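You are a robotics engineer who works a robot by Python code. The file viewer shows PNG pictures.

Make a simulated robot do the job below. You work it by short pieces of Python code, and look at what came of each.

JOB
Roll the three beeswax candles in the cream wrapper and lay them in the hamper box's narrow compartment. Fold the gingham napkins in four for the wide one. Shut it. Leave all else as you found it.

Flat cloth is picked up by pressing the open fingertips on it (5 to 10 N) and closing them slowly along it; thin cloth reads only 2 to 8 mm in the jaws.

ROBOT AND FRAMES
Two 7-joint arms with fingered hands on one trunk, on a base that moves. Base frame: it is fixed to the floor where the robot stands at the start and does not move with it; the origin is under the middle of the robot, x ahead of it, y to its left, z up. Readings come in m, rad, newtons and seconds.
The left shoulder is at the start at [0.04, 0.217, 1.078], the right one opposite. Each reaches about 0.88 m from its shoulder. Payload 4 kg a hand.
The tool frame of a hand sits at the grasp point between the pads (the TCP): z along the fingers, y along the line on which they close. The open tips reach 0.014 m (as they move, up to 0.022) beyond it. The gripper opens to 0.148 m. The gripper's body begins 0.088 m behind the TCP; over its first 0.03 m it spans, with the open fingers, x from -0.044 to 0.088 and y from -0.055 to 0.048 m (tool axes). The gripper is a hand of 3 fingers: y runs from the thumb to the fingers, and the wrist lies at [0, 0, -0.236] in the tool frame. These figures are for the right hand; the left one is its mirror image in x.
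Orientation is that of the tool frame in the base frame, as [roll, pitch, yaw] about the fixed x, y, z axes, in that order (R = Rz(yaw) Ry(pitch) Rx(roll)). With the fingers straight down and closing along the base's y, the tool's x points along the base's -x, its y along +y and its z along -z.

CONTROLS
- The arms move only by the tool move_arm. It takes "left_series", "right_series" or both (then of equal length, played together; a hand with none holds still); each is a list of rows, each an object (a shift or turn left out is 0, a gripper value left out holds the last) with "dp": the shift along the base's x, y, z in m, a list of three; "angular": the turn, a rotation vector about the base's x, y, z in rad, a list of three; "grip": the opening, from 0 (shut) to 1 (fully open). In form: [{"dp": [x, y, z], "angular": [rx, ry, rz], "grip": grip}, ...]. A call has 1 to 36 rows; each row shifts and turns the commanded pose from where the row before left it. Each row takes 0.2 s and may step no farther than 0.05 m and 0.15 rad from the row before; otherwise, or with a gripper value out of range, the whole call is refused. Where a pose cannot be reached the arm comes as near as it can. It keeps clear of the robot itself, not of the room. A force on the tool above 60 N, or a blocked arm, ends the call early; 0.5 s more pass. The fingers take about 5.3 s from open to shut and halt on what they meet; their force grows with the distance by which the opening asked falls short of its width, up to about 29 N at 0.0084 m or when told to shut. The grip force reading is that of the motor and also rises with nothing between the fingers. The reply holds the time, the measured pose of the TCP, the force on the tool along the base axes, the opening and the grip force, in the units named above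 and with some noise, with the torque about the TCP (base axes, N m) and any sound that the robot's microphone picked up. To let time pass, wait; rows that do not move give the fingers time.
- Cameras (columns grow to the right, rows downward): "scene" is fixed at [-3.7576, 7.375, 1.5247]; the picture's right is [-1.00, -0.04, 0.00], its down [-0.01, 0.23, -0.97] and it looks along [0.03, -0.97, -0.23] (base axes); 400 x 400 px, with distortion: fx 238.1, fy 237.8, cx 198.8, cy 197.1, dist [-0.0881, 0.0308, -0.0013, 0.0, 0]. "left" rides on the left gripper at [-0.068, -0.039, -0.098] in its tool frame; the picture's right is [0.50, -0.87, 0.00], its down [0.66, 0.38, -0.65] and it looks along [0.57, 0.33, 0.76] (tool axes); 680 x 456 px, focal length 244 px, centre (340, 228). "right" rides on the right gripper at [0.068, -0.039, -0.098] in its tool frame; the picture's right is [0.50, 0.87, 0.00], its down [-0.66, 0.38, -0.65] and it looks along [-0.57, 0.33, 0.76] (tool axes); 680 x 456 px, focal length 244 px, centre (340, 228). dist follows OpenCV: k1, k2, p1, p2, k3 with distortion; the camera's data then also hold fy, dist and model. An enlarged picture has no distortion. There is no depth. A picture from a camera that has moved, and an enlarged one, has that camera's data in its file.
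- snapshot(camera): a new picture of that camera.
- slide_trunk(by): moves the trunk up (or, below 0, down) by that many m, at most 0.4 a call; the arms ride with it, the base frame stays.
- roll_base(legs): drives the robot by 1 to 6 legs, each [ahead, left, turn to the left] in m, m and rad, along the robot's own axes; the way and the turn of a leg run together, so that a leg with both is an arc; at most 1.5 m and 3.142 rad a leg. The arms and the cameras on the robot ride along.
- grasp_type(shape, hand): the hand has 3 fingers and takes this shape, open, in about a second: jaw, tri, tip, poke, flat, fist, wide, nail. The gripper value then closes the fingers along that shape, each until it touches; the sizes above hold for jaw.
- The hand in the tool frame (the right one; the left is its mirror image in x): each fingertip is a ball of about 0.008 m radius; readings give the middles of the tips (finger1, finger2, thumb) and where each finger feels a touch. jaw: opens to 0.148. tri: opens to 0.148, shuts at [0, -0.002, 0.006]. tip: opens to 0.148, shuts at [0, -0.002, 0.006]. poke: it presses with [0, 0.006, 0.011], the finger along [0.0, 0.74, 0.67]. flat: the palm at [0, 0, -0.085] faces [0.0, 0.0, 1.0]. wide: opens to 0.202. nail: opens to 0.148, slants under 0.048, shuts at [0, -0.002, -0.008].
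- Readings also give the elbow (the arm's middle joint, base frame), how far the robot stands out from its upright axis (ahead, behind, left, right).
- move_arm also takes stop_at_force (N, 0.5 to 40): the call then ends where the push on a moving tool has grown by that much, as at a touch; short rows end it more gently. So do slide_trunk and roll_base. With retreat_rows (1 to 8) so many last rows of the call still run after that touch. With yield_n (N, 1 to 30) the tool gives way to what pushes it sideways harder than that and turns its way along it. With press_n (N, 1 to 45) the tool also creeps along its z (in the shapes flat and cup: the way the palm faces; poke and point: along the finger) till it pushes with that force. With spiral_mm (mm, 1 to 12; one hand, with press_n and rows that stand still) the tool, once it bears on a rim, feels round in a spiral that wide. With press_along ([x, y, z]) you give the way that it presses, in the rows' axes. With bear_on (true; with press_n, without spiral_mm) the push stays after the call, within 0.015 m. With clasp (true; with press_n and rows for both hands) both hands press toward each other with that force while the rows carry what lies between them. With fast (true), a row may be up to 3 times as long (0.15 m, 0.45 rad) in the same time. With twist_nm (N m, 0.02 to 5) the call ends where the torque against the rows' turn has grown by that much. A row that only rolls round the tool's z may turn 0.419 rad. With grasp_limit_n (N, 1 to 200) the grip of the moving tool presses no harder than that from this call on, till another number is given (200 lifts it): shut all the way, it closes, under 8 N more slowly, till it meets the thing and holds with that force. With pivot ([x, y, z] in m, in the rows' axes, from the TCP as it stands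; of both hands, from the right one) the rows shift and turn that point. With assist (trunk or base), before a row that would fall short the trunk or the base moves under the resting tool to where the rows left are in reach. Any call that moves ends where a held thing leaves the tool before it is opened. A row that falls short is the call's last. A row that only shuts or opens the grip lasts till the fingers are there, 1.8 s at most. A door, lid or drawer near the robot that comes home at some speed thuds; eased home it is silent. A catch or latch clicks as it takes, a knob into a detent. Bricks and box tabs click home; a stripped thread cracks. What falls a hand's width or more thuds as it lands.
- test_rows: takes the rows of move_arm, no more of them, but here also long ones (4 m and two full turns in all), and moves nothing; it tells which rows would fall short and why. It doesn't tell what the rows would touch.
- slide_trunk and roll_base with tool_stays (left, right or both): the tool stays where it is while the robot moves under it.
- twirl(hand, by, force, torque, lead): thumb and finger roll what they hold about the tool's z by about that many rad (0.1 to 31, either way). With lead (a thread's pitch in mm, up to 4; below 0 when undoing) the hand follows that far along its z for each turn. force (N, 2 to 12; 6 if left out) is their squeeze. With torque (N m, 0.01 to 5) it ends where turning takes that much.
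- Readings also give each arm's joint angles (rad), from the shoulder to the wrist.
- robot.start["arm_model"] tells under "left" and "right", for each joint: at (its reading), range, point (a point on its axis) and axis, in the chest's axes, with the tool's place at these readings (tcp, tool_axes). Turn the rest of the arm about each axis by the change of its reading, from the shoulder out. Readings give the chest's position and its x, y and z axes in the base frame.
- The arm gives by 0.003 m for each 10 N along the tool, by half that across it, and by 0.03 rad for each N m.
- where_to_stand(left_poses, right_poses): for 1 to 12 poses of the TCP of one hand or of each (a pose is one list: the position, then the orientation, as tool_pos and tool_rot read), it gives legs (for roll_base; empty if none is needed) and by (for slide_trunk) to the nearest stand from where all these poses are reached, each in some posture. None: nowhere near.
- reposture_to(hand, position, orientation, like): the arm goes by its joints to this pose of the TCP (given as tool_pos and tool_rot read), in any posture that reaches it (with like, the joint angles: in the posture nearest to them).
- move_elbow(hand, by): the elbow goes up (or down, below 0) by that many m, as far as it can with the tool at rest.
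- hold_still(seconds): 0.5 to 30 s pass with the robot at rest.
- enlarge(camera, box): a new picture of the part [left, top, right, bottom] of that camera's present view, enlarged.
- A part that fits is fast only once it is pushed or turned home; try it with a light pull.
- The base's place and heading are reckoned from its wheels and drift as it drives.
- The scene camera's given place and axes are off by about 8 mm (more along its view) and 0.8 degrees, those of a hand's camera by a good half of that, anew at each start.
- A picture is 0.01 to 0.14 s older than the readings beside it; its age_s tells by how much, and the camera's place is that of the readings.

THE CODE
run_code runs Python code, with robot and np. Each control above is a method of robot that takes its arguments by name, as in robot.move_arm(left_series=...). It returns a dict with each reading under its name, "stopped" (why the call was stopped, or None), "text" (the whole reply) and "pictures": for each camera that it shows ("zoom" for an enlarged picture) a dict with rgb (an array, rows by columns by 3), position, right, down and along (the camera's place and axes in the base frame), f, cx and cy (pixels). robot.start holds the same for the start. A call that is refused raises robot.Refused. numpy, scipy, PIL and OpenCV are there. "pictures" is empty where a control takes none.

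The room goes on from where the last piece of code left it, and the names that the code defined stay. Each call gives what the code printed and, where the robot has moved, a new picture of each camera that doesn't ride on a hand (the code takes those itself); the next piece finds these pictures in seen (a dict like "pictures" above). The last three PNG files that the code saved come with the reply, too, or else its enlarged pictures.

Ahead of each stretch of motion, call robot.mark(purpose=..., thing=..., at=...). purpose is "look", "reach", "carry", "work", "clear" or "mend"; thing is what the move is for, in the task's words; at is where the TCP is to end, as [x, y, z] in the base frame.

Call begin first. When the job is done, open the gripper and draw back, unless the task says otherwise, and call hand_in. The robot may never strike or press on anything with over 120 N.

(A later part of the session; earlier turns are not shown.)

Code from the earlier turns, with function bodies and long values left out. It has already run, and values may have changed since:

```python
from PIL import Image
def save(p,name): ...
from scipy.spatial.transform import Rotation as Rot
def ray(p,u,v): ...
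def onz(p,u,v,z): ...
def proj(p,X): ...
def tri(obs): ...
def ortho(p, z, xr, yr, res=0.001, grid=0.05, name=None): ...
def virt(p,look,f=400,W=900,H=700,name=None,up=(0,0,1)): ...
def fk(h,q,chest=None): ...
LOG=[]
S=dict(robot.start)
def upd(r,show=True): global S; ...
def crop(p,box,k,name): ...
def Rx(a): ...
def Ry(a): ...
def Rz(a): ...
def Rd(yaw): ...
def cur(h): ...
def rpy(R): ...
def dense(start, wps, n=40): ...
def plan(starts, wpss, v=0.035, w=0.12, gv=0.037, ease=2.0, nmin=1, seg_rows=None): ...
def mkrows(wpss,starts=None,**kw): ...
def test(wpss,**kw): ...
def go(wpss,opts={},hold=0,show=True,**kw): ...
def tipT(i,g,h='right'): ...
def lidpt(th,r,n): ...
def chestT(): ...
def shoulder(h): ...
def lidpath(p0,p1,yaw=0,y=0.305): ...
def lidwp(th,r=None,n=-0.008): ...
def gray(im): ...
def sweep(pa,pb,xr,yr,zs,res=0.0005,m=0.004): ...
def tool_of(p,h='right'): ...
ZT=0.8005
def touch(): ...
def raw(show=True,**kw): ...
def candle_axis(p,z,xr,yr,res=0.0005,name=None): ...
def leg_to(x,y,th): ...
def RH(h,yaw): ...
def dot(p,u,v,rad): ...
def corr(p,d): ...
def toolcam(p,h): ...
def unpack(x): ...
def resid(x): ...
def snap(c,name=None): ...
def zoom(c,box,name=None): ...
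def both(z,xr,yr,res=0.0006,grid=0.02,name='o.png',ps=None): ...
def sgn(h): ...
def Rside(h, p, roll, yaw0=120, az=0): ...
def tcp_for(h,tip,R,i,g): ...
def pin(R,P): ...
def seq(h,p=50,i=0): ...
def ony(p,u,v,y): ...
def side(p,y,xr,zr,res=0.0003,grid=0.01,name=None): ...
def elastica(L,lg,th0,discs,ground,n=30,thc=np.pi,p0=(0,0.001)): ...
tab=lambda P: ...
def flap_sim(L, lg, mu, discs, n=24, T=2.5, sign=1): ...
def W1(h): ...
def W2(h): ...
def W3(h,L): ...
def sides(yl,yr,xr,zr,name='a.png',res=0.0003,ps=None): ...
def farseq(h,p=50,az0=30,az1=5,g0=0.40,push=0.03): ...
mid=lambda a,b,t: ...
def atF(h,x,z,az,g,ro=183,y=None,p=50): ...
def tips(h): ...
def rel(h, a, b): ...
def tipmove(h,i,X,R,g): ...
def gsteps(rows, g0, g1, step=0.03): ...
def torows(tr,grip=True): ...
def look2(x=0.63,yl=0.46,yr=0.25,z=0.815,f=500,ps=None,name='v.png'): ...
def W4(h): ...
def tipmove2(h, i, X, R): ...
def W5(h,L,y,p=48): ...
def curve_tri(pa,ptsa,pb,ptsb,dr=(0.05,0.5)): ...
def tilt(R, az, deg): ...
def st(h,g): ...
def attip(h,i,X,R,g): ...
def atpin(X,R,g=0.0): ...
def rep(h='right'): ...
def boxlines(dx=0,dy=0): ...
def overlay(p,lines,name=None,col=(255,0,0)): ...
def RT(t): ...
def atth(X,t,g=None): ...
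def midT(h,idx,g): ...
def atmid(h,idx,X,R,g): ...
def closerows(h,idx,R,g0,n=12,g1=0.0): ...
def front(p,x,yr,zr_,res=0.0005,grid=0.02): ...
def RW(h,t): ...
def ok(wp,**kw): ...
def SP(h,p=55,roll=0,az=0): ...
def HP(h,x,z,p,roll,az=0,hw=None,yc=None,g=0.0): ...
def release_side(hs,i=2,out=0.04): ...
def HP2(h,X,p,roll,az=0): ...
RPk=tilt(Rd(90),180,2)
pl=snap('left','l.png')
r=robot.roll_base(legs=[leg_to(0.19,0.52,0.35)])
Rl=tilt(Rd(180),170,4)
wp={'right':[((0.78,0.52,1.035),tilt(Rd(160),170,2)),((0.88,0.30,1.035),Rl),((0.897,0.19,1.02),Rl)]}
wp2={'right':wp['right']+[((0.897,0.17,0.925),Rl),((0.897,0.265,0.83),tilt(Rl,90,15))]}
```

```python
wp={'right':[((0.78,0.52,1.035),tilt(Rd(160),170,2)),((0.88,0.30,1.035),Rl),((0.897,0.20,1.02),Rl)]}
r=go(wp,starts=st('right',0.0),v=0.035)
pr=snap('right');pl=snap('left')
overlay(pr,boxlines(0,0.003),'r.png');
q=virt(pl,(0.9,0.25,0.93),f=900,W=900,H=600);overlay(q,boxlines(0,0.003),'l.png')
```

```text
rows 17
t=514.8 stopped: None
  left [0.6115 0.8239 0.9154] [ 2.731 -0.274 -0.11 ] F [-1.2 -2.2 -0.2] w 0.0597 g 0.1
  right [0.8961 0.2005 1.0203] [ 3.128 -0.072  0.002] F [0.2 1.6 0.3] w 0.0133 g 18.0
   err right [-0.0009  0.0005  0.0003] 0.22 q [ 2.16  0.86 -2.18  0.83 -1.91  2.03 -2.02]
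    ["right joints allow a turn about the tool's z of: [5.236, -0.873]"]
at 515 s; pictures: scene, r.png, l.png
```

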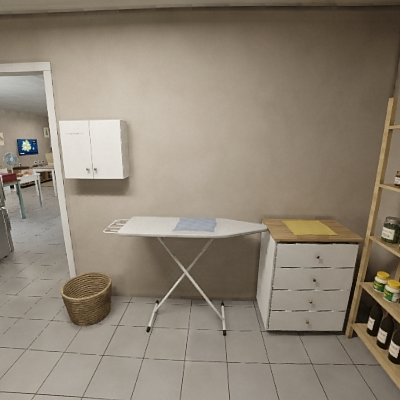

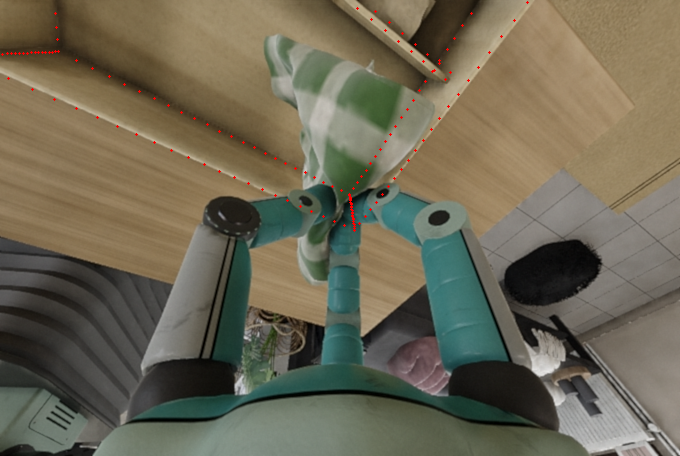

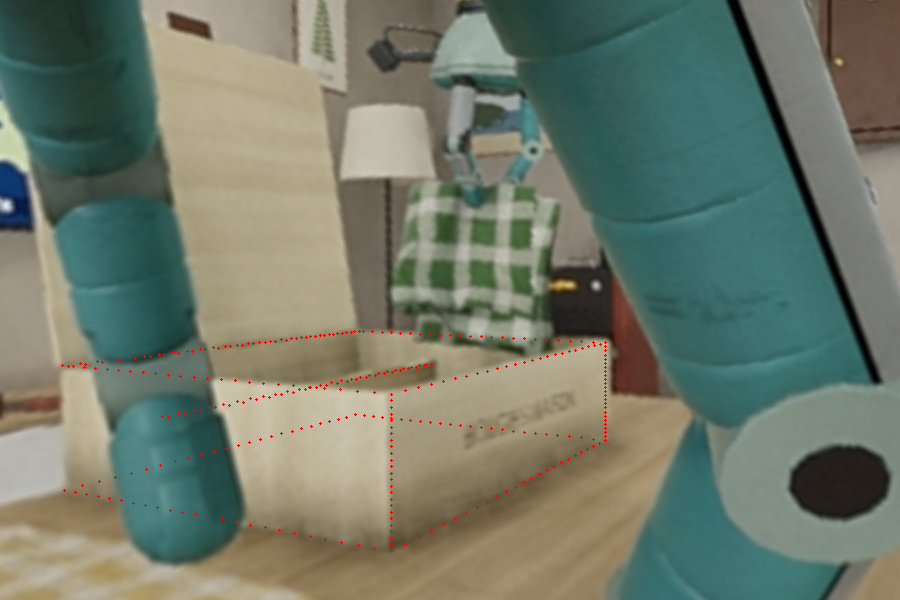

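```python
uv,_=proj(pl,np.array([0.9,0.2,0.95]));print(uv)
z=zoom('left',[uv[0]-60,uv[1]-60,uv[0]+60,uv[1]+60])
a=side(z,0.20,(0.78,1.02),(0.86,1.06),res=0.0003,name='a.png')
q=virt(pr,(0.9,0.22,0.85),f=450,W=900,H=700,up=(1,0,0));overlay(q,boxlines(0,0.003),'b.png')
print(pr['position'],pl['position'])
```

```text
[251.03   307.5808]
[0.9556 0.2433 1.1263] [0.5387 0.8992 0.9636]
at 515 s; pictures: a.png, b.png
```

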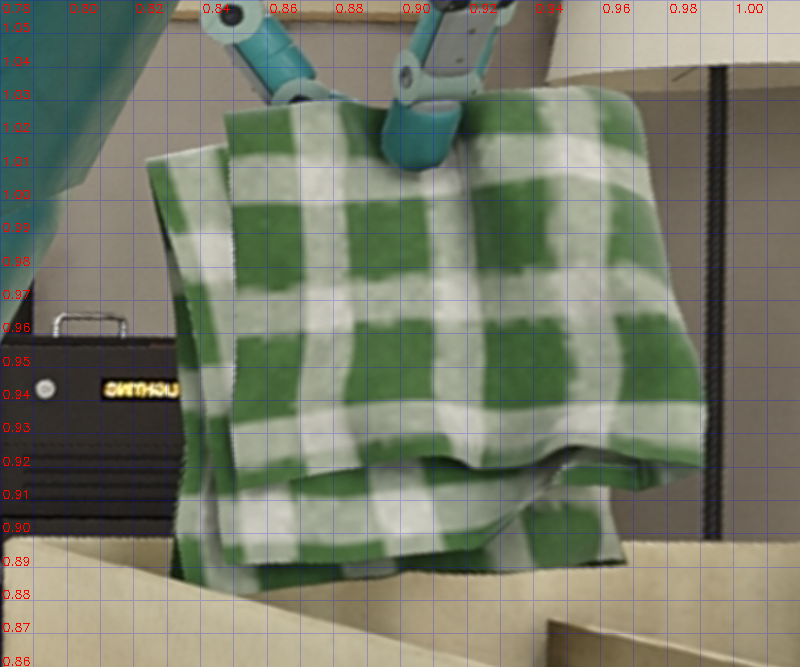

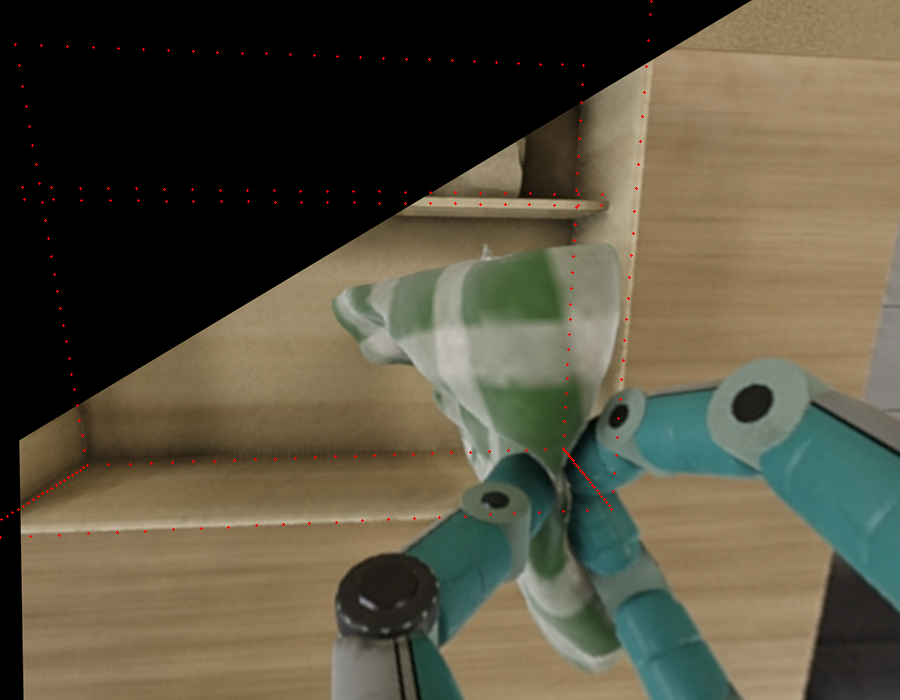

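```python
robot.mark(purpose='carry',thing='folded green gingham napkin',at=[0.899,0.185,0.83])
R1=tilt(Rd(180),180,2)
R2=tilt(R1,270,8)
wp={'right':[((0.899,0.275,0.985),R1),((0.899,0.305,0.937),R1),((0.899,0.24,0.888),tilt(R1,270,6)),((0.899,0.187,0.832),R2)]}
if ok(wp,starts=st('right',0.0)):
    r=go(wp,starts=st('right',0.0),v=0.02)
    pr=snap('right','r.png');rep()
    q=virt(pr,(0.9,0.25,0.81),f=350,W=900,H=700,up=(1,0,0));overlay(q,boxlines(0,0.003),'b.png')
```

```text
rows 11 every row is in reach
right fingertips at the last pose, as now bent (base frame): [[0.905, 0.182, 0.828], [0.895, 0.182, 0.829], [0.899, 0.198, 0.829]]
rows 17
t=519.1 stopped: None
  left [0.6117 0.8235 0.9153] [ 2.731 -0.274 -0.11 ] F [-1.2 -2.2 -0.3] w 0.0597 g 0.1
  right [0.8982 0.1869 0.8313] [-3.    -0.031 -0.009] F [0.5 0.8 0.1] w 0.0131 g 17.5
   err right [-0.0008 -0.0001 -0.0007] 0.33 q [ 1.72  1.   -1.95  0.85 -1.7   1.65 -1.91]
    ["right joints allow a turn about the tool's z of: [4.887, -1.047]"]
w 0.0131 g 17.5 F [0.5, 0.8, 0.1] tips [[0.0066, 0.0041, 0.0024], [-0.0043, 0.0055, 0.0021], [0.0003, -0.0104, 0.0041]] [] [0.8286 0.8283 0.8287]
at 519 s; pictures: scene, r.png, b.png
```

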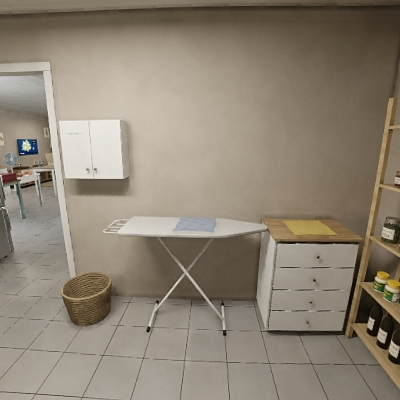

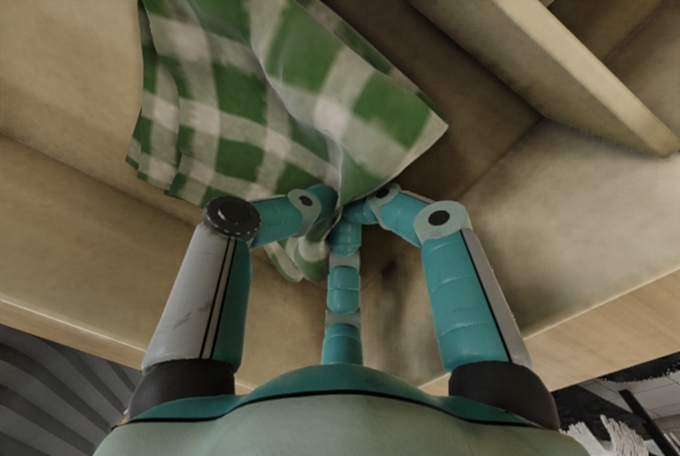

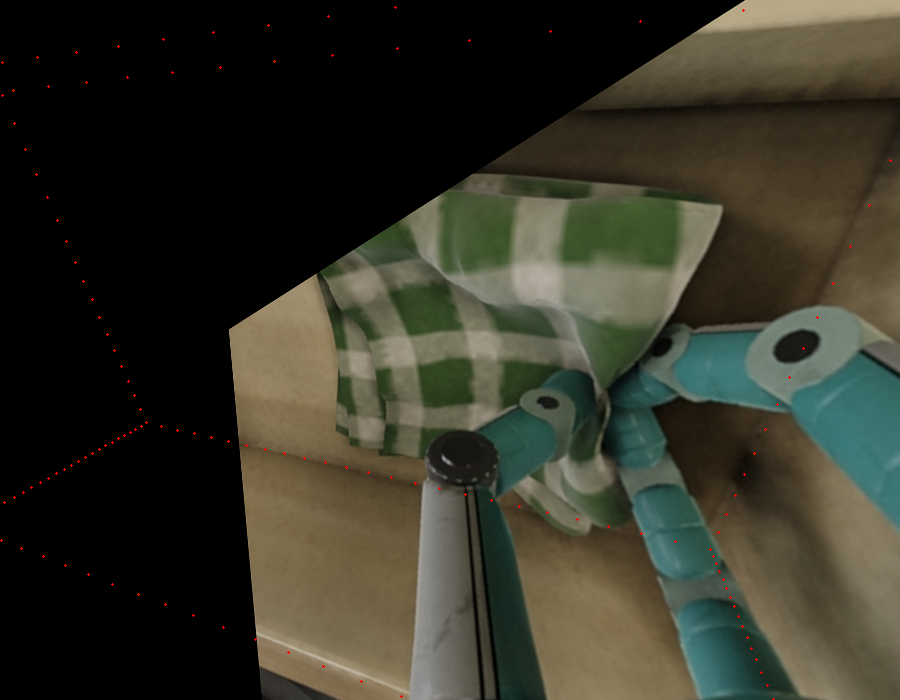

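```python
im=ortho(pr,0.812,(0.79,1.01),(0.11,0.40),res=0.0004,grid=0.02,name='o.png')
```

```text
at 519 s; pictures: o.png
```

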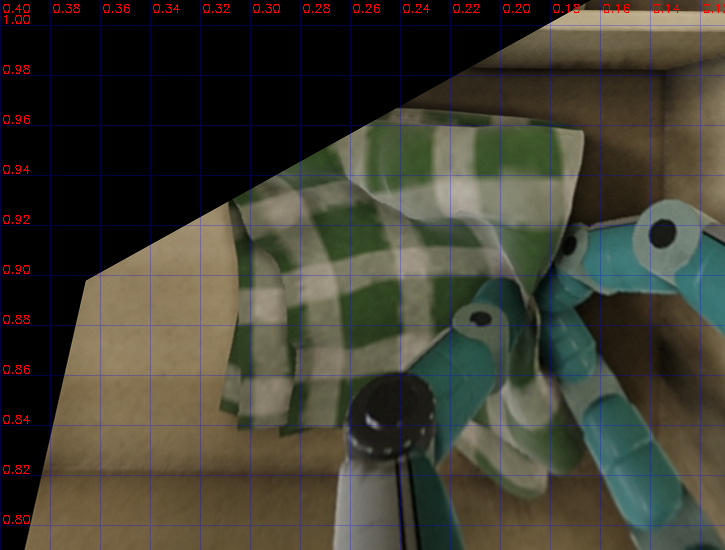

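```python
robot.mark(purpose='clear',thing='folded green gingham napkin',at=[0.86,0.26,0.99])
c=cur('right')
wp={'right':[(c[0]+[0,0.001,-0.001],c[1],0.27),(c[0]+[0,-0.001,0.035],c[1],0.30),((0.897,0.195,0.92),tilt(Rd(178),200,4),0.33),((0.86,0.25,0.99),tilt(Rd(160),190,6),0.4)]}
if ok(wp,starts=st('right',0.06)):
    r=go(wp,starts=st('right',0.06),v=0.025)
    pr=snap('right','r.png');rep()
    im=ortho(pr,0.815,(0.79,1.10),(0.10,0.50),res=0.0005,grid=0.02,name='o.png')
```

```text
rows 14 every row is in reach
right fingertips at the last pose, as now bent (base frame): [[0.865, 0.244, 0.988], [0.855, 0.247, 0.988], [0.864, 0.26, 0.987]]
rows 16
t=523.7 stopped: None
  left [0.6116 0.8237 0.9153] [ 2.731 -0.274 -0.11 ] F [-1.1 -2.2 -0.2] w 0.0597 g 0.1
  right [0.8598 0.2507 0.9907] [-3.089 -0.092 -0.347] F [ 0.3  1.1 -0.5] w 0.058 g 0.0
   err right [-0.0002  0.0007  0.0007] 0.27 q [ 2.14  1.01 -2.02  1.27 -1.98  1.95 -1.3 ]
    ["right joints allow a turn about the tool's z of: [4.712, -1.745]"]
w 0.058 g 0.0 F [0.3, 1.1, -0.5] tips [[0.0323, 0.0175, 0.0071], [-0.033, 0.0187, 0.0061], [0.0004, -0.0388, 0.0053]] [] [0.9857 0.9806 0.9875]
at 524 s; pictures: scene, r.png, o.png
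```

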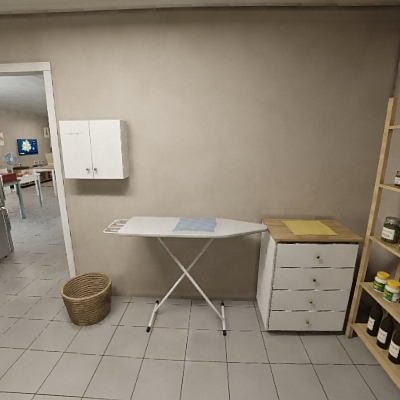

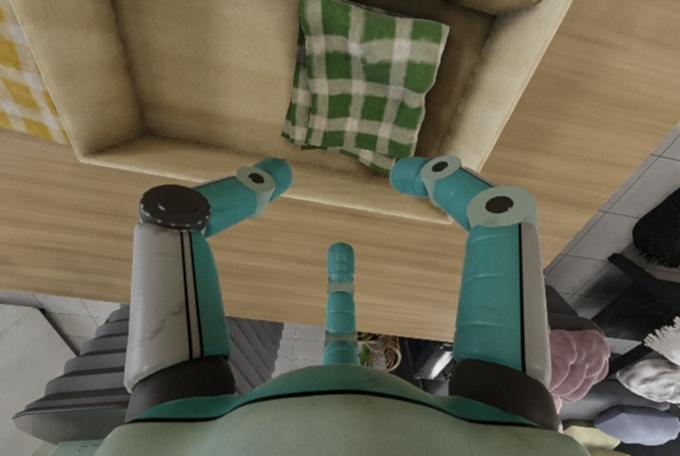

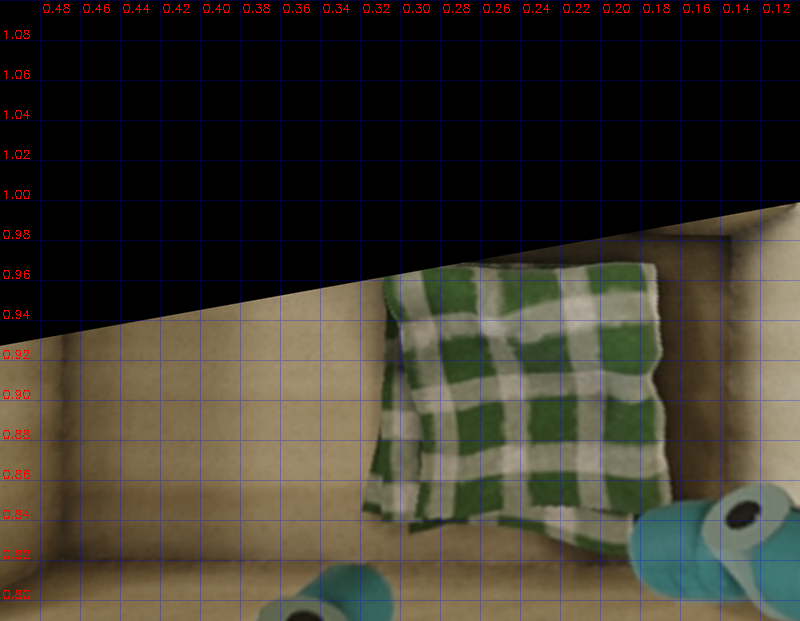

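```python
robot.mark(purpose='reach',thing='yellow gingham napkin',at=[0.85,0.70,0.82])
r=robot.roll_base(legs=[leg_to(0.122,0.70,0.0)]);upd(r);print(S['robot x, y, heading'],shoulder('right'),shoulder('left'))
YC=0.70
def DR(h,t): return tilt(RH(h,90),180-(10 if h=='left' else -10),t)
g=0.4
def dragpose(h,x,y,z,t,g=0.4): return atmid(h,(0,1),(x,y,z),DR(h,t),g)
for t in (16,20,24):
    wp={h:[dragpose(h,0.80,YC+s*0.085,0.90,t),dragpose(h,0.835,YC+s*0.085,0.81,t)] for h,s in (('left',1),('right',-1))}
    print(t);ok(wp)
```

```text
t=525.7 stopped: None
  left [0.6254 0.831  0.9154] [ 2.73  -0.274 -0.473] F [-2.5 -1.8  0.1] w 0.0597 g 0.1
  right [0.6541 0.207  0.9911] [-3.089 -0.092 -0.71 ] F [1.3 1.  0.3] w 0.058 g 0.1
[0.1244, 0.701, -0.009] [0.163  0.4806 1.0781] [0.167  0.9137 1.0785]
16
rows 20 every row is in reach
left fingertips at the last pose, as now bent (base frame): [[0.835, 0.817, 0.809], [0.834, 0.753, 0.812], [0.888, 0.785, 0.825]]
right fingertips at the last pose, as now bent (base frame): [[0.837, 0.581, 0.808], [0.835, 0.647, 0.811], [0.89, 0.613, 0.825]]
20
rows 20 every row is in reach
left fingertips at the last pose, as now bent (base frame): [[0.835, 0.817, 0.808], [0.834, 0.753, 0.812], [0.887, 0.785, 0.829]]
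right fingertips at the last pose, as now bent (base frame): [[0.836, 0.581, 0.808], [0.835, 0.647, 0.811], [0.889, 0.613, 0.828]]
24
rows 20 every row is in reach
left fingertips at the last pose, as now bent (base frame): [[0.835, 0.816, 0.808], [0.834, 0.753, 0.812], [0.886, 0.785, 0.833]]
right fingertips at the last pose, as now bent (base frame): [[0.837, 0.581, 0.808], [0.835, 0.647, 0.812], [0.888, 0.613, 0.832]]
at 526 s; pictures: scene
```

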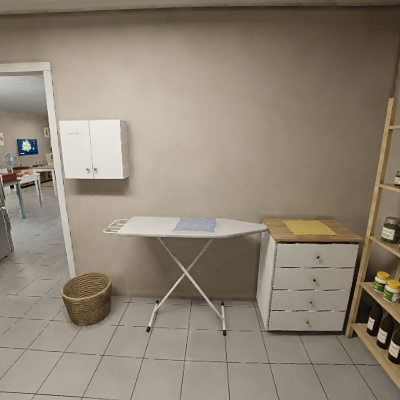

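```python
def DR(h,t): return tilt(RH(h,90),180,t)
wp={'left':[((0.69,0.81,0.93),tilt(RH('left',60),140,16),0.4),dragpose('left',0.81,YC+0.085,0.895,18)],
    'right':[((0.71,0.49,0.965),tilt(Rd(110),185,13),0.4),dragpose('right',0.81,YC-0.085,0.895,18)]}
if ok(wp):
    r=go(wp,v=0.04)
    ps=both(0.803,(0.70,1.12),(0.48,0.92),res=0.0007)
```

```text
rows 16 every row is in reach
left fingertips at the last pose, as now bent (base frame): [[0.81, 0.817, 0.895], [0.81, 0.753, 0.895], [0.863, 0.785, 0.913]]
right fingertips at the last pose, as now bent (base frame): [[0.811, 0.581, 0.895], [0.81, 0.647, 0.895], [0.865, 0.614, 0.912]]
rows 15
t=530.0 stopped: None
  left [0.8264 0.7844 0.9064] [-2.827 -0.002 -1.571] F [-1.2 -0.4  0.1] w 0.0597 g 0.1
  right [0.8272 0.614  0.9057] [-2.829  0.    -1.571] F [ 1.1  0.9 -0.2] w 0.058 g 0.0
   err left [ 0.0004 -0.0006 -0.0001] 0.12 q [ 1.77  0.2  -1.82  0.98 -1.96  1.52  0.35]
   err right [ 0.0012 -0.001  -0.0008] 0.09 q [ 1.7   0.17 -1.67  0.93 -2.13  1.62  0.28]
    ["left joints allow a turn about the tool's z of: [3.316, -2.793]", "right joints allow a turn about the tool's z of: [2.967, -3.316]"]
at 530 s; pictures: scene, o.png
```

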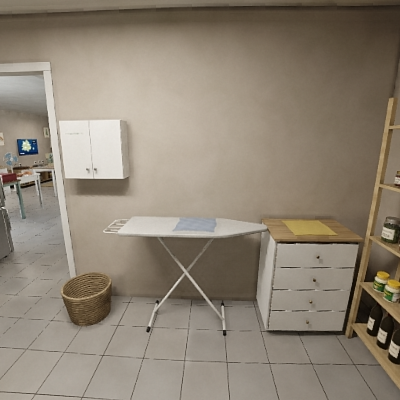

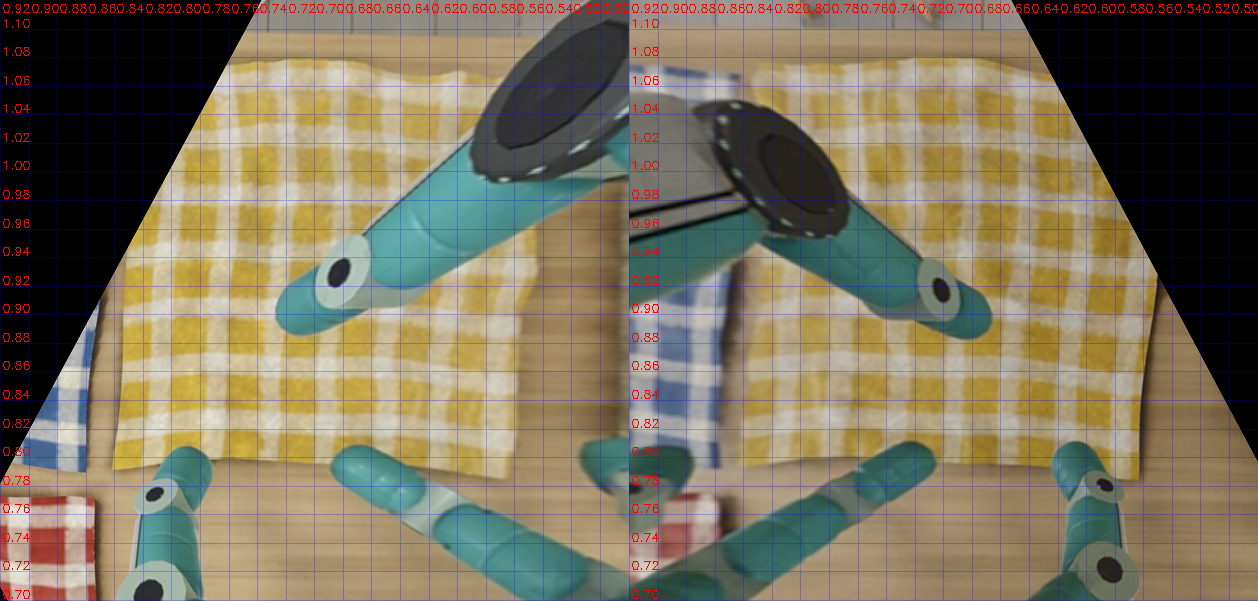

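```python
_=both(ZT,(0.42,0.84),(0.48,0.92),res=0.0007,ps=ps)
```

```text
at 530 s; pictures: o.png
```

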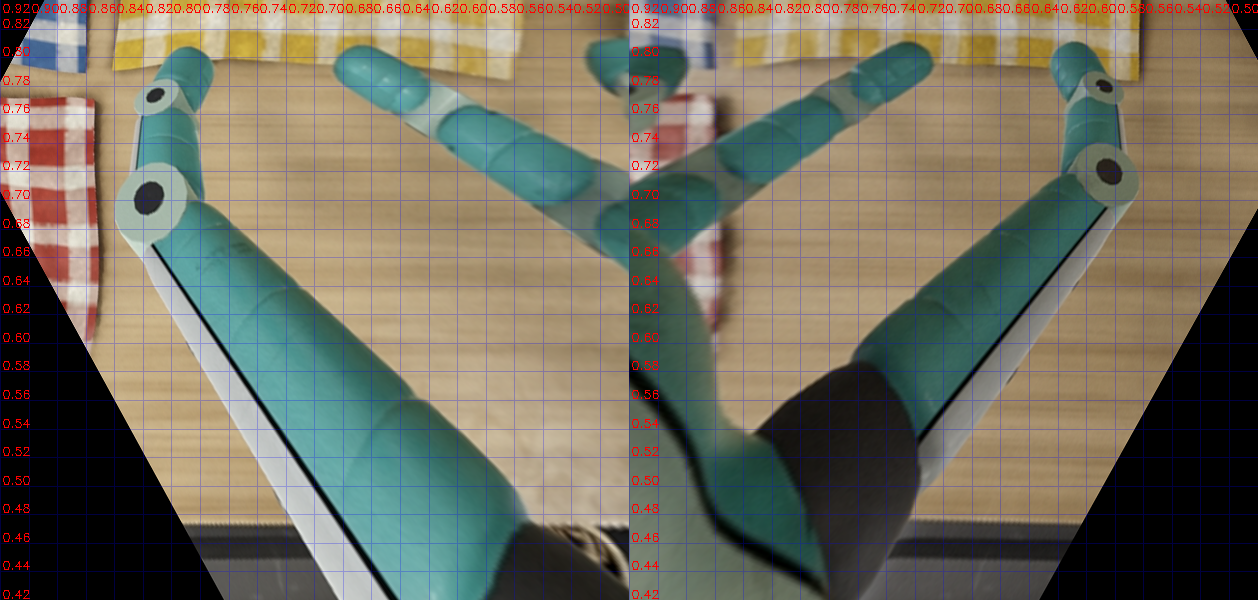

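```python
robot.mark(purpose='reach',thing='yellow gingham napkin',at=[0.855,0.70,0.825])
y0=0.7025;YC=0.67
wp={'left':[dragpose('left',0.841,y0+0.085,0.813,18)],'right':[dragpose('right',0.838,y0-0.085,0.813,18)]}
wd={'left':[dragpose('left',0.841-0.351,YC+0.085,0.813,10)],'right':[dragpose('right',0.838-0.347,YC-0.085,0.813,10)]}
if ok({h:wp[h]+wd[h] for h in wp}):
    r=go(wp,v=0.025)
    robot.mark(purpose='work',thing='yellow gingham napkin',at=[0.51,0.67,0.82])
    rows=mkrows(wd,v=0.02,starts={h:wp[h][0] for h in wp})
    for k in rows: rows[k]=[{'dp':[0,0,0]}]*4+rows[k]
    print(len(rows['left_series']))
    r=raw(**rows,press_n=5,press_along=[0,0,-1])
    rep('left');rep('right')
    ps=both(0.803,(0.40,0.80),(0.48,0.90),res=0.0007)
```

```text
rows 19 every row is in reach
left fingertips at the last pose, as now bent (base frame): [[0.489, 0.787, 0.813], [0.489, 0.723, 0.813], [0.544, 0.755, 0.823]]
right fingertips at the last pose, as now bent (base frame): [[0.491, 0.552, 0.814], [0.49, 0.618, 0.813], [0.546, 0.585, 0.823]]
rows 6
t=532.3 stopped: None
  left [0.8566 0.7874 0.8247] [-2.827 -0.002 -1.569] F [-0.9  0.   0.9] w 0.0597 g 0.1
  right [0.8532 0.6176 0.8252] [-2.829 -0.002 -1.571] F [0.8 1.  0.3] w 0.058 g 0.2
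   err left [-0.0004 -0.0001  0.0002] 0.16 q [ 1.61  0.1  -1.82  0.71 -1.95  1.4   0.26]
   err right [-0.0008  0.0001  0.0007] 0.15 q [ 1.56  0.06 -1.66  0.67 -2.12  1.48  0.21]
    ["left joints allow a turn about the tool's z of: [3.142, -2.793]", "right joints allow a turn about the tool's z of: [2.967, -3.142]"]
24
t=537.7 stopped: None
  left [0.5069 0.7548 0.8193] [-2.965 -0.002 -1.572] F [ 0.6 -0.6  3.4] w 0.06 g 0.0
  right [0.5073 0.5847 0.819 ] [-2.96   0.004 -1.567] F [2.6 1.5 4.3] w 0.0591 g 0.0
w 0.06 g 0.0 F [0.6, -0.6, 3.4] tips [[-0.0332, 0.0196, 0.0059], [0.0333, 0.0187, 0.0061], [0.0002, -0.0366, 0.0056]] ['left_touch: [-, [0.0298, 0.0235, 0.0147], -]', 'right_touch: [[0.0302, 0.0233, 0.0148], [-0.0292, 0.0229, 0.015], -]'] [0.81   0.8101 0.8202]
w 0.0591 g 0.0 F [2.6, 1.5, 4.3] tips [[0.0329, 0.0189, 0.0054], [-0.033, 0.0187, 0.0061], [0.0004, -0.0388, 0.0053]] ['left_touch: [-, [0.0298, 0.0235, 0.0147], -]', 'right_touch: [[0.0302, 0.0233, 0.0148], [-0.0292, 0.0229, 0.015], -]'] [0.8101 0.8098 0.8208]
at 538 s; pictures: scene, o.png
```

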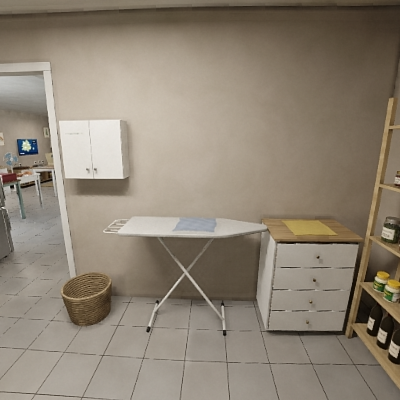

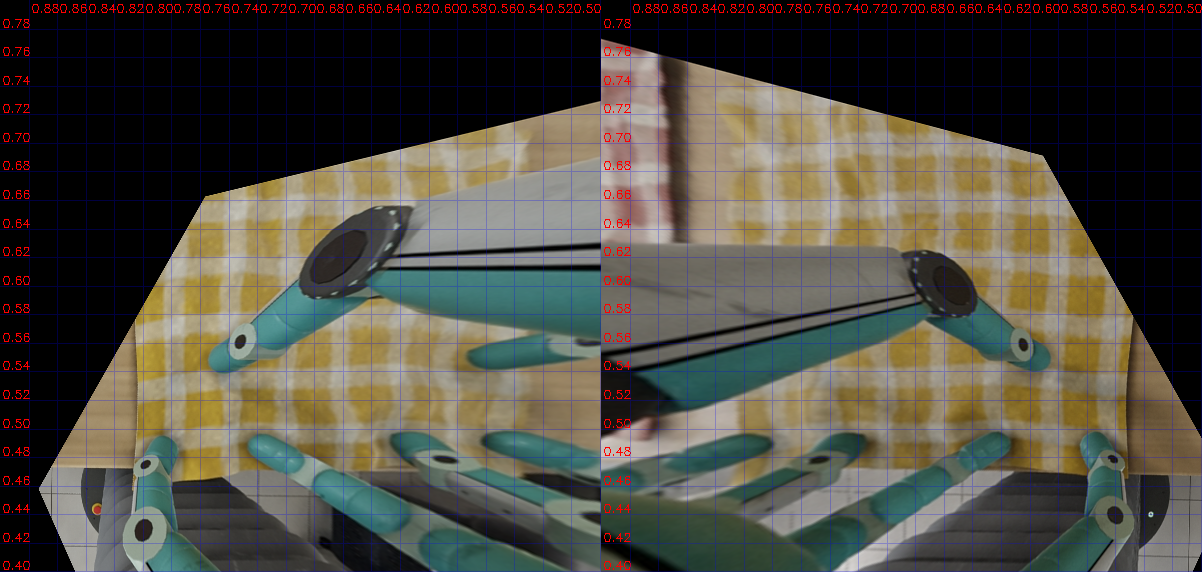

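```python
def ltips(r,h):
    R=Rot.from_euler('xyz',r[h+'_tool_rot']).as_matrix();p=np.array(r[h+'_tool_pos'])
    return np.array([p+R@np.array(t) for t in r[h+'_fingertips']]),R
for i,r in enumerate(LOG):
    if 425<r.get('clock',0)<507:
        s='%d t=%.1f '%(i,r['clock'])
        for h in ('left','right'):
            T,R=ltips(r,h)
            s+=' | %s tcp %s t0 %s z %s w %.3f g %.0f'%(h[0],np.round(r[h+'_tool_pos'],3),np.round(T[0],3),np.round(R[:,2],2),r[h+'_width'],r[h+'_grasp_force'])
        print(s)
R=SP('right',52,0,-8);print(R,[np.round(R@tipT(i,0.64),3) for i in range(3)],R@np.array([0.068,-0.039,-0.098]))
```

```text
145 t=426.5  | l tcp [0.504 0.89  0.936] t0 [0.474 0.877 0.93 ] z [ 0.15 -0.4  -0.91] w 0.049 g 0 | r tcp [0.637 0.665 0.822] t0 [0.657 0.628 0.816] z [-0. -0. -1.] w 0.068 g 0
146 t=427.5  | l tcp [0.504 0.89  0.936] t0 [0.473 0.877 0.93 ] z [ 0.15 -0.4  -0.91] w 0.049 g 0 | r tcp [0.636 0.665 0.816] t0 [0.657 0.628 0.81 ] z [-0. -0. -1.] w 0.068 g 0
147 t=431.6  | l tcp [0.504 0.89  0.935] t0 [0.473 0.877 0.93 ] z [ 0.15 -0.4  -0.91] w 0.049 g 0 | r tcp [0.605 0.653 0.816] t0 [0.568 0.632 0.81 ] z [-0.  0. -1.] w 0.069 g 0
148 t=436.0  | l tcp [0.504 0.89  0.935] t0 [0.473 0.877 0.93 ] z [ 0.15 -0.4  -0.91] w 0.049 g 0 | r tcp [0.508 0.665 0.816] t0 [0.482 0.7   0.81 ] z [ 0.  0. -1.] w 0.069 g 0
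149 t=442.0  | l tcp [0.452 0.829 0.856] t0 [0.449 0.85  0.816] z [ 0.15 -0.8  -0.58] w 0.073 g 0 | r tcp [0.451 0.505 0.852] t0 [0.448 0.485 0.811] z [ 0.15  0.8  -0.57] w 0.073 g 0
150 t=444.7  | l tcp [0.458 0.74  0.833] t0 [0.455 0.764 0.791] z [ 0.11 -0.78 -0.61] w 0.081 g 0 | r tcp [0.458 0.568 0.837] t0 [0.454 0.543 0.795] z [ 0.11  0.78 -0.62] w 0.081 g 0
151 t=446.5  | l tcp [0.437 0.744 0.847] t0 [0.434 0.765 0.811] z [ 0.11 -0.78 -0.61] w 0.068 g 0 | r tcp [0.453 0.562 0.845] t0 [0.451 0.541 0.808] z [ 0.11  0.78 -0.62] w 0.067 g 0
152 t=450.3  | l tcp [0.434 0.762 0.822] t0 [0.433 0.762 0.809] z [ 0.11 -0.78 -0.62] w 0.000 g 16 | r tcp [0.45  0.541 0.821] t0 [0.45  0.543 0.808] z [ 0.11  0.78 -0.62] w 0.000 g 17
153 t=454.5  | l tcp [0.675 0.772 1.1  ] t0 [0.666 0.77  1.092] z [-0.   -0.61 -0.79] w 0.000 g 16 | r tcp [0.676 0.537 1.1  ] t0 [0.667 0.54  1.091] z [ 0.    0.62 -0.79] w 0.000 g 17
154 t=458.8  | l tcp [0.515 0.773 0.949] t0 [0.508 0.773 0.939] z [-0.   -0.62 -0.79] w 0.000 g 16 | r tcp [0.515 0.537 0.95 ] t0 [0.508 0.538 0.94 ] z [ 0.    0.62 -0.79] w 0.000 g 16
155 t=462.3  | l tcp [0.622 0.766 0.837] t0 [0.614 0.757 0.835] z [ 0.   -0.71 -0.71] w 0.000 g 16 | r tcp [0.622 0.529 0.837] t0 [0.614 0.538 0.835] z [-0.    0.71 -0.71] w 0.000 g 16
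156 t=467.3  | l tcp [0.561 0.83  0.92 ] t0 [0.524 0.833 0.909] z [ 0.04 -0.47 -0.88] w 0.059 g 0 | r tcp [0.585 0.599 0.91 ] t0 [0.541 0.601 0.905] z [-0.    0.14 -0.99] w 0.074 g 0
157 t=469.4  | l tcp [0.56 0.83 0.92] t0 [0.523 0.832 0.91 ] z [ 0.04 -0.47 -0.88] w 0.059 g 0 | r tcp [0.585 0.648 0.823] t0 [0.541 0.647 0.817] z [ 0. -0. -1.] w 0.074 g 0
158 t=470.5  | l tcp [0.56  0.83  0.921] t0 [0.523 0.832 0.91 ] z [ 0.04 -0.47 -0.88] w 0.059 g 0 | r tcp [0.586 0.648 0.816] t0 [0.541 0.647 0.81 ] z [ 0. -0. -1.] w 0.074 g 0
159 t=474.1  | l tcp [0.56 0.83 0.92] t0 [0.523 0.832 0.91 ] z [ 0.04 -0.47 -0.88] w 0.059 g 0 | r tcp [0.567 0.671 0.816] t0 [0.565 0.625 0.809] z [-0. -0. -1.] w 0.074 g 0
160 t=478.4  | l tcp [0.454 0.755 0.849] t0 [0.45  0.774 0.812] z [ 0.11 -0.8  -0.58] w 0.067 g 0 | r tcp [0.45  0.583 0.846] t0 [0.448 0.565 0.81 ] z [ 0.12  0.8  -0.58] w 0.066 g 0
161 t=481.2  | l tcp [0.454 0.692 0.832] t0 [0.453 0.704 0.807] z [ 0.04 -0.81 -0.59] w 0.044 g 0 | r tcp [0.443 0.628 0.832] t0 [0.442 0.614 0.804] z [ 0.04  0.81 -0.59] w 0.047 g 0
162 t=484.3  | l tcp [0.453 0.705 0.819] t0 [0.454 0.703 0.808] z [ 0.04 -0.81 -0.59] w 0.000 g 16 | r tcp [0.441 0.617 0.82 ] t0 [0.441 0.614 0.809] z [ 0.05  0.81 -0.59] w 0.007 g 16
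163 t=488.9  | l tcp [0.669 0.686 0.866] t0 [0.66  0.676 0.863] z [ 0.   -0.71 -0.71] w 0.000 g 16 | r tcp [0.658 0.595 0.866] t0 [0.649 0.602 0.866] z [ 0.    0.71 -0.71] w 0.006 g 16
164 t=490.3  | l tcp [0.683 0.692 0.838] t0 [0.675 0.682 0.836] z [-0.   -0.71 -0.71] w 0.000 g 16 | r tcp [0.675 0.598 0.838] t0 [0.666 0.604 0.839] z [-0.01  0.71 -0.7 ] w 0.006 g 16
165 t=495.4  | l tcp [0.62  0.801 0.915] t0 [0.583 0.798 0.909] z [ 0.04 -0.47 -0.88] w 0.060 g 0 | r tcp [0.585 0.6   0.916] t0 [0.556 0.576 0.904] z [ 0.02  0.21 -0.98] w 0.062 g 0
166 t=498.3  | l tcp [0.62  0.802 0.915] t0 [0.583 0.798 0.909] z [ 0.04 -0.47 -0.88] w 0.060 g 0 | r tcp [0.566 0.649 0.82 ] t0 [0.551 0.623 0.814] z [ 0.03 -0.   -1.  ] w 0.048 g 0
167 t=499.7  | l tcp [0.62  0.802 0.915] t0 [0.583 0.798 0.909] z [ 0.04 -0.47 -0.88] w 0.060 g 0 | r tcp [0.566 0.65  0.815] t0 [0.551 0.623 0.81 ] z [ 0.03  0.   -1.  ] w 0.048 g 0
168 t=502.1  | l tcp [0.62  0.802 0.915] t0 [0.583 0.798 0.909] z [ 0.04 -0.47 -0.88] w 0.060 g 0 | r tcp [0.588 0.65  0.814] t0 [0.584 0.643 0.811] z [ 0.03 -0.   -1.  ] w 0.014 g 18
169 t=505.4  | l tcp [0.62  0.802 0.915] t0 [0.583 0.798 0.909] z [ 0.04 -0.47 -0.88] w 0.060 g 0 | r tcp [0.661 0.599 0.983] t0 [0.661 0.592 0.979] z [ 0.    0.01 -1.  ] w 0.013 g 18
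[[ 0.4209 -0.9004  0.1097]
 [-0.5976 -0.1843  0.7803]
 [-0.6824 -0.394  -0.6157]] [array([-0.004, -0.029, -0.047]), array([-0.044,  0.028,  0.018]), array([0.051, 0.015, 0.018])] [ 0.053  -0.1099  0.0293]
at 538 s; pictures: none, as the robot has not moved
```

```python
robot.mark(purpose='reach',thing='yellow gingham napkin',at=[0.46,0.67,0.83])
E={'left':0.807,'right':0.529};SG={'left':1,'right':-1}
def pre_side(E,xe=0.456,z=0.782,g=0.64,p=52,az=-8,out=0.028,lift=True):
    wp={}
    for h in E:
        c=cur(h);s=SG[h]
        wp[h]=[(c[0]+[0,s*0.004,0.028],c[1],c[2]),attip(h,0,(xe-0.002,E[h]+s*(out+0.002),0.83),SP(h,p-10,0,az),g-0.05),attip(h,0,(xe,E[h]+s*out,z),SP(h,p,0,az),g)]
    return wp
wp=pre_side(E)
if ok(wp):
    r=go(wp,v=0.03)
    pl=snap('left','l.png');pr=snap('right','r.png')
    a=side(pl,E['left'],(0.41,0.53),(0.75,0.84),res=0.0002);b=side(pr,E['right'],(0.41,0.53),(0.75,0.84),res=0.0002)
    Image.fromarray(np.hstack([a,b])).save('s.png')
    print(tips('left'),tips('right'))
```

```text
rows 11 left hand would fall short: row 7 (row 7: joint 4 at its end (1 is at the shoulder); short by 0.011 m and 0.105 rad; another posture of the arm reaches the last pose; with assist the robot looks for a place from which the rows are in reach)
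left fingertips at the last pose, as now bent (base frame): [[0.457, 0.825, 0.793], [0.43, 0.785, 0.838], [0.494, 0.795, 0.838]]
right fingertips at the last pose, as now bent (base frame): [[0.458, 0.511, 0.793], [0.43, 0.551, 0.838], [0.495, 0.542, 0.838]]
at 538 s; pictures: scene
```

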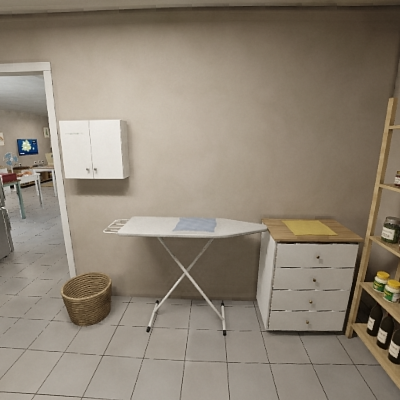

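```python
def pre_side(E,xe=0.456,z=0.782,g=0.64,p=52,az=-8,out=0.028,az2=1,dp=6):
    wp={}
    for h in E:
        c=cur(h);s=SG[h]
        wp[h]=[(c[0]+[0,s*0.004,0.028],c[1],c[2]),attip(h,0,(xe,E[h]+s*(out+0.002),0.825),SP(h,p-dp,0,az2),g-0.05),attip(h,0,(xe,E[h]+s*out,z),SP(h,p,0,az),g)]
    return wp
wp=pre_side(E,az=-6)
def look_side(E,xr=(0.41,0.53)):
    global pl,pr
    pl=snap('left','l.png');pr=snap('right','r.png')
    a=side(pl,E['left'],xr,(0.75,0.84),res=0.0002);b=side(pr,E['right'],xr,(0.75,0.84),res=0.0002)
    Image.fromarray(np.hstack([a,b])).save('s.png')
    print(tips('left')[0],tips('right')[0],pl['position'],pr['position'])
if ok(wp):
    r=go(wp,v=0.03);look_side(E)
```

```text
rows 12 every row is in reach
left fingertips at the last pose, as now bent (base frame): [[0.456, 0.825, 0.793], [0.428, 0.786, 0.838], [0.493, 0.793, 0.838]]
right fingertips at the last pose, as now bent (base frame): [[0.458, 0.512, 0.793], [0.429, 0.55, 0.838], [0.494, 0.543, 0.838]]
rows 13
t=541.6 stopped: None
  left [0.4595 0.8064 0.8274] [-2.574 -0.75  -2.218] F [-4.6 -3.4  0.3] w 0.0929 g 0.0
  right [0.4594 0.5301 0.8272] [-2.588  0.749 -0.93 ] F [-0.9 -0.5 -0.4] w 0.0937 g 0.1
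   err left [ 0.0004  0.0006 -0.0019] 0.1 q [ 1.26  1.19 -1.64  2.4  -1.75  0.63  0.47]
   err right [ 0.0003 -0.0001 -0.0021] 0.69 q [ 1.1   1.33 -1.44  2.31 -1.46  0.78  0.03]
    ["left joints allow a turn about the tool's z of: [3.491, -2.618]", "right joints allow a turn about the tool's z of: [2.967, -2.967]"]
[0.4562 0.836  0.7796] [0.4554 0.5    0.7801] [0.5106 0.9056 0.8524] [0.5172 0.4207 0.8603]
at 542 s; pictures: scene, l.png, r.png, s.png
```

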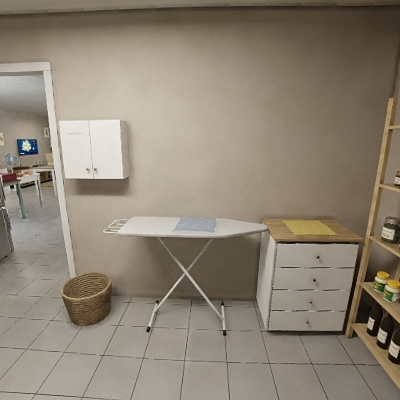

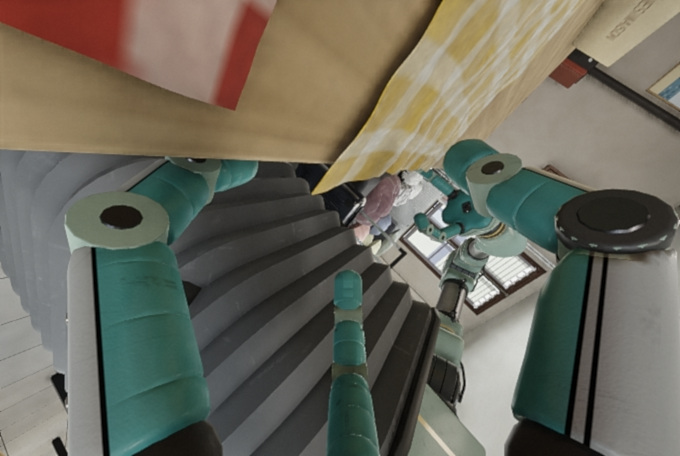

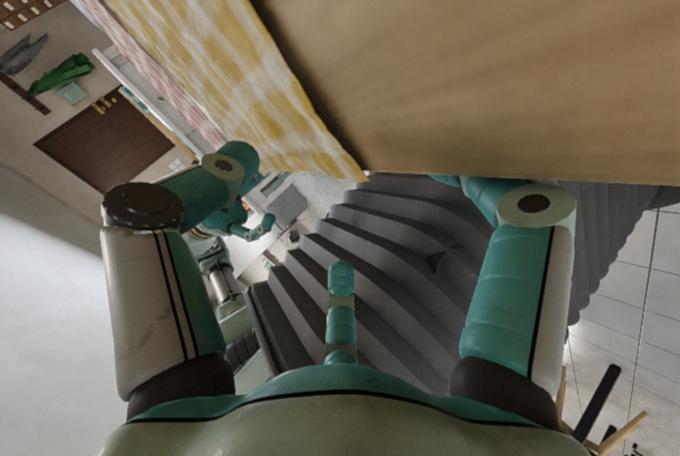

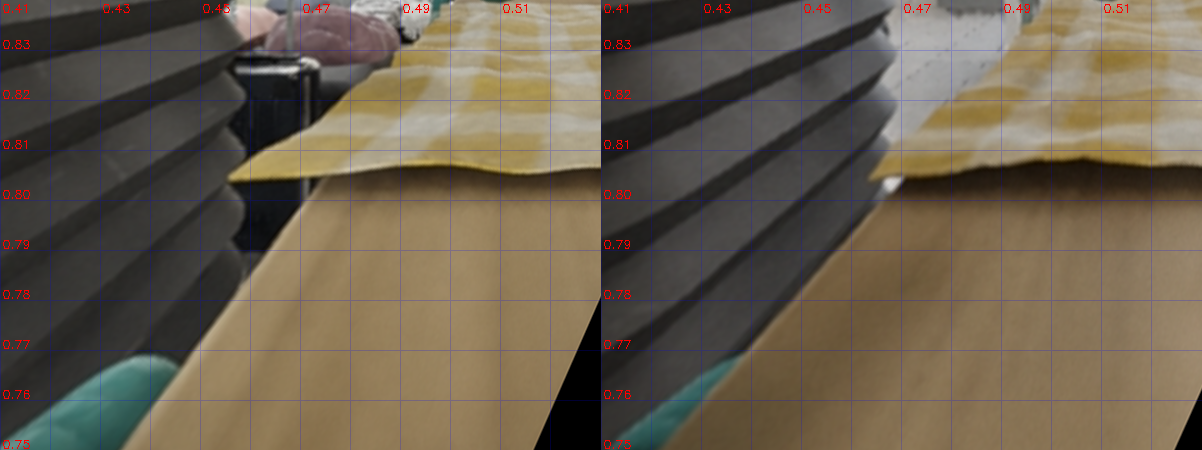

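```python
rep('left');rep('right')
robot.mark(purpose='mend',thing='yellow gingham napkin',at=[0.44,0.67,0.80])
wp={};wd={}
for h in E:
    s=SG[h];R=SP(h,42,0,-4)
    wp[h]=[attip(h,2,(0.508,E[h]-s*0.034,0.8125),R,0.64)]
    print(h,[np.round(wp[h][0][0]+R@tipT(i,0.64,h),3) for i in range(3)],wp[h][0][0]+R@np.array([0.068*(1 if h=='right' else -1),-0.039,-0.098]))
    wd[h]=[attip(h,2,(0.508-(0.012 if h=='left' else 0.022),E[h]-s*0.034,0.8125),R,0.64)]
ok({h:wp[h]+wd[h] for h in E})
```

```text
w 0.0929 g 0.0 F [-4.6, -3.4, 0.3] tips [[-0.0484, 0.0282, 0.0061], [0.0477, 0.0284, 0.0063], [-0.0007, -0.0543, 0.0063]] [] [0.7796 0.8449 0.8444]
w 0.0937 g 0.1 F [-0.9, -0.5, -0.4] tips [[0.048, 0.0284, 0.0056], [-0.0477, 0.0278, 0.006], [0.0003, -0.0545, 0.0054]] [] [0.7801 0.8452 0.8446]
left [array([0.456, 0.831, 0.757]), array([0.412, 0.766, 0.812]), array([0.508, 0.773, 0.812])] [0.5195 0.8935 0.8449]
right [array([0.456, 0.505, 0.757]), array([0.412, 0.57 , 0.812]), array([0.508, 0.563, 0.812])] [0.5195 0.4425 0.8449]
rows 5 every row is in reach
left fingertips at the last pose, as now bent (base frame): [[0.443, 0.831, 0.756], [0.4, 0.766, 0.812], [0.495, 0.773, 0.812]]
right fingertips at the last pose, as now bent (base frame): [[0.434, 0.505, 0.756], [0.39, 0.57, 0.812], [0.486, 0.563, 0.812]]
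at 542 s; pictures: scene
```

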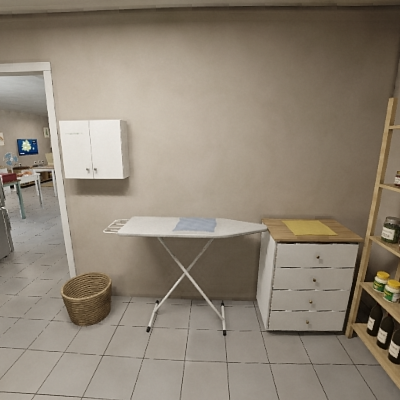

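```python
r=go(wp,v=0.015,opts=dict(stop_at_force=7));rep('left');rep('right')
if not r['stopped']:
    rows=mkrows(wd,v=0.006,starts={h:wp[h][0] for h in wp},ease=1)
    for k in rows: rows[k]=[{'dp':[0,0,0]}]*7+rows[k]
    r=raw(**rows,press_n=4,press_along=[0,0,-1])
    rep('left');rep('right');look_side(E)
```

```text
rows 5
t=543.6 stopped: None
  left [0.4585 0.794  0.7981] [-2.716 -0.618 -2.161] F [-3.4 -2.7  0.4] w 0.0929 g 0.0
  right [0.4585 0.5421 0.7983] [-2.714  0.616 -0.983] F [ 0.1 -0.4 -0.6] w 0.0937 g 0.1
   err left [ 0.     -0.0002 -0.0003] 0.16 q [ 1.3   1.06 -1.68  2.41 -2.03  0.83  0.66]
   err right [ 0.      0.0003 -0.0001] 0.4 q [ 1.2   1.22 -1.54  2.35 -1.79  0.88  0.29]
    ["left joints allow a turn about the tool's z of: [4.363, -2.443]", "right joints allow a turn about the tool's z of: [2.793, -3.316]"]
w 0.0929 g 0.0 F [-3.4, -2.7, 0.4] tips [[-0.0484, 0.0282, 0.0061], [0.0477, 0.0284, 0.0063], [-0.0007, -0.0543, 0.0063]] [] [0.756  0.8115 0.8113]
w 0.0937 g 0.1 F [0.1, -0.4, -0.6] tips [[0.048, 0.0284, 0.0056], [-0.0477, 0.0278, 0.006], [0.0003, -0.0545, 0.0054]] [] [0.7568 0.812  0.8126]
t=546.5 stopped: None
  left [0.4469 0.7934 0.793 ] [-2.705 -0.616 -2.168] F [-2.5 -3.1  3. ] w 0.0948 g 0.1
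  right [0.4379 0.5421 0.7921] [-2.7    0.614 -0.976] F [ 1.5 -0.3  3.3] w 0.0946 g 0.2
w 0.0948 g 0.1 F [-2.5, -3.1, 3.0] tips [[-0.0484, 0.0282, 0.0061], [0.0477, 0.0284, 0.0063], [0.0008, -0.0563, 0.0063]] ['right_touch: [-, -, [0.004, -0.0536, 0.0105]]'] [0.7508 0.8061 0.8082]
w 0.0946 g 0.2 F [1.5, -0.3, 3.3] tips [[0.048, 0.0284, 0.0056], [-0.0477, 0.0278, 0.006], [0.0001, -0.0563, 0.0059]] ['right_touch: [-, -, [0.004, -0.0536, 0.0105]]'] [0.7504 0.8054 0.8073]
[0.4444 0.8306 0.7508] [0.435  0.5048 0.7504] [0.5013 0.8852 0.8339] [0.4982 0.4411 0.8427]
at 546 s; pictures: scene, l.png, r.png, s.png
```

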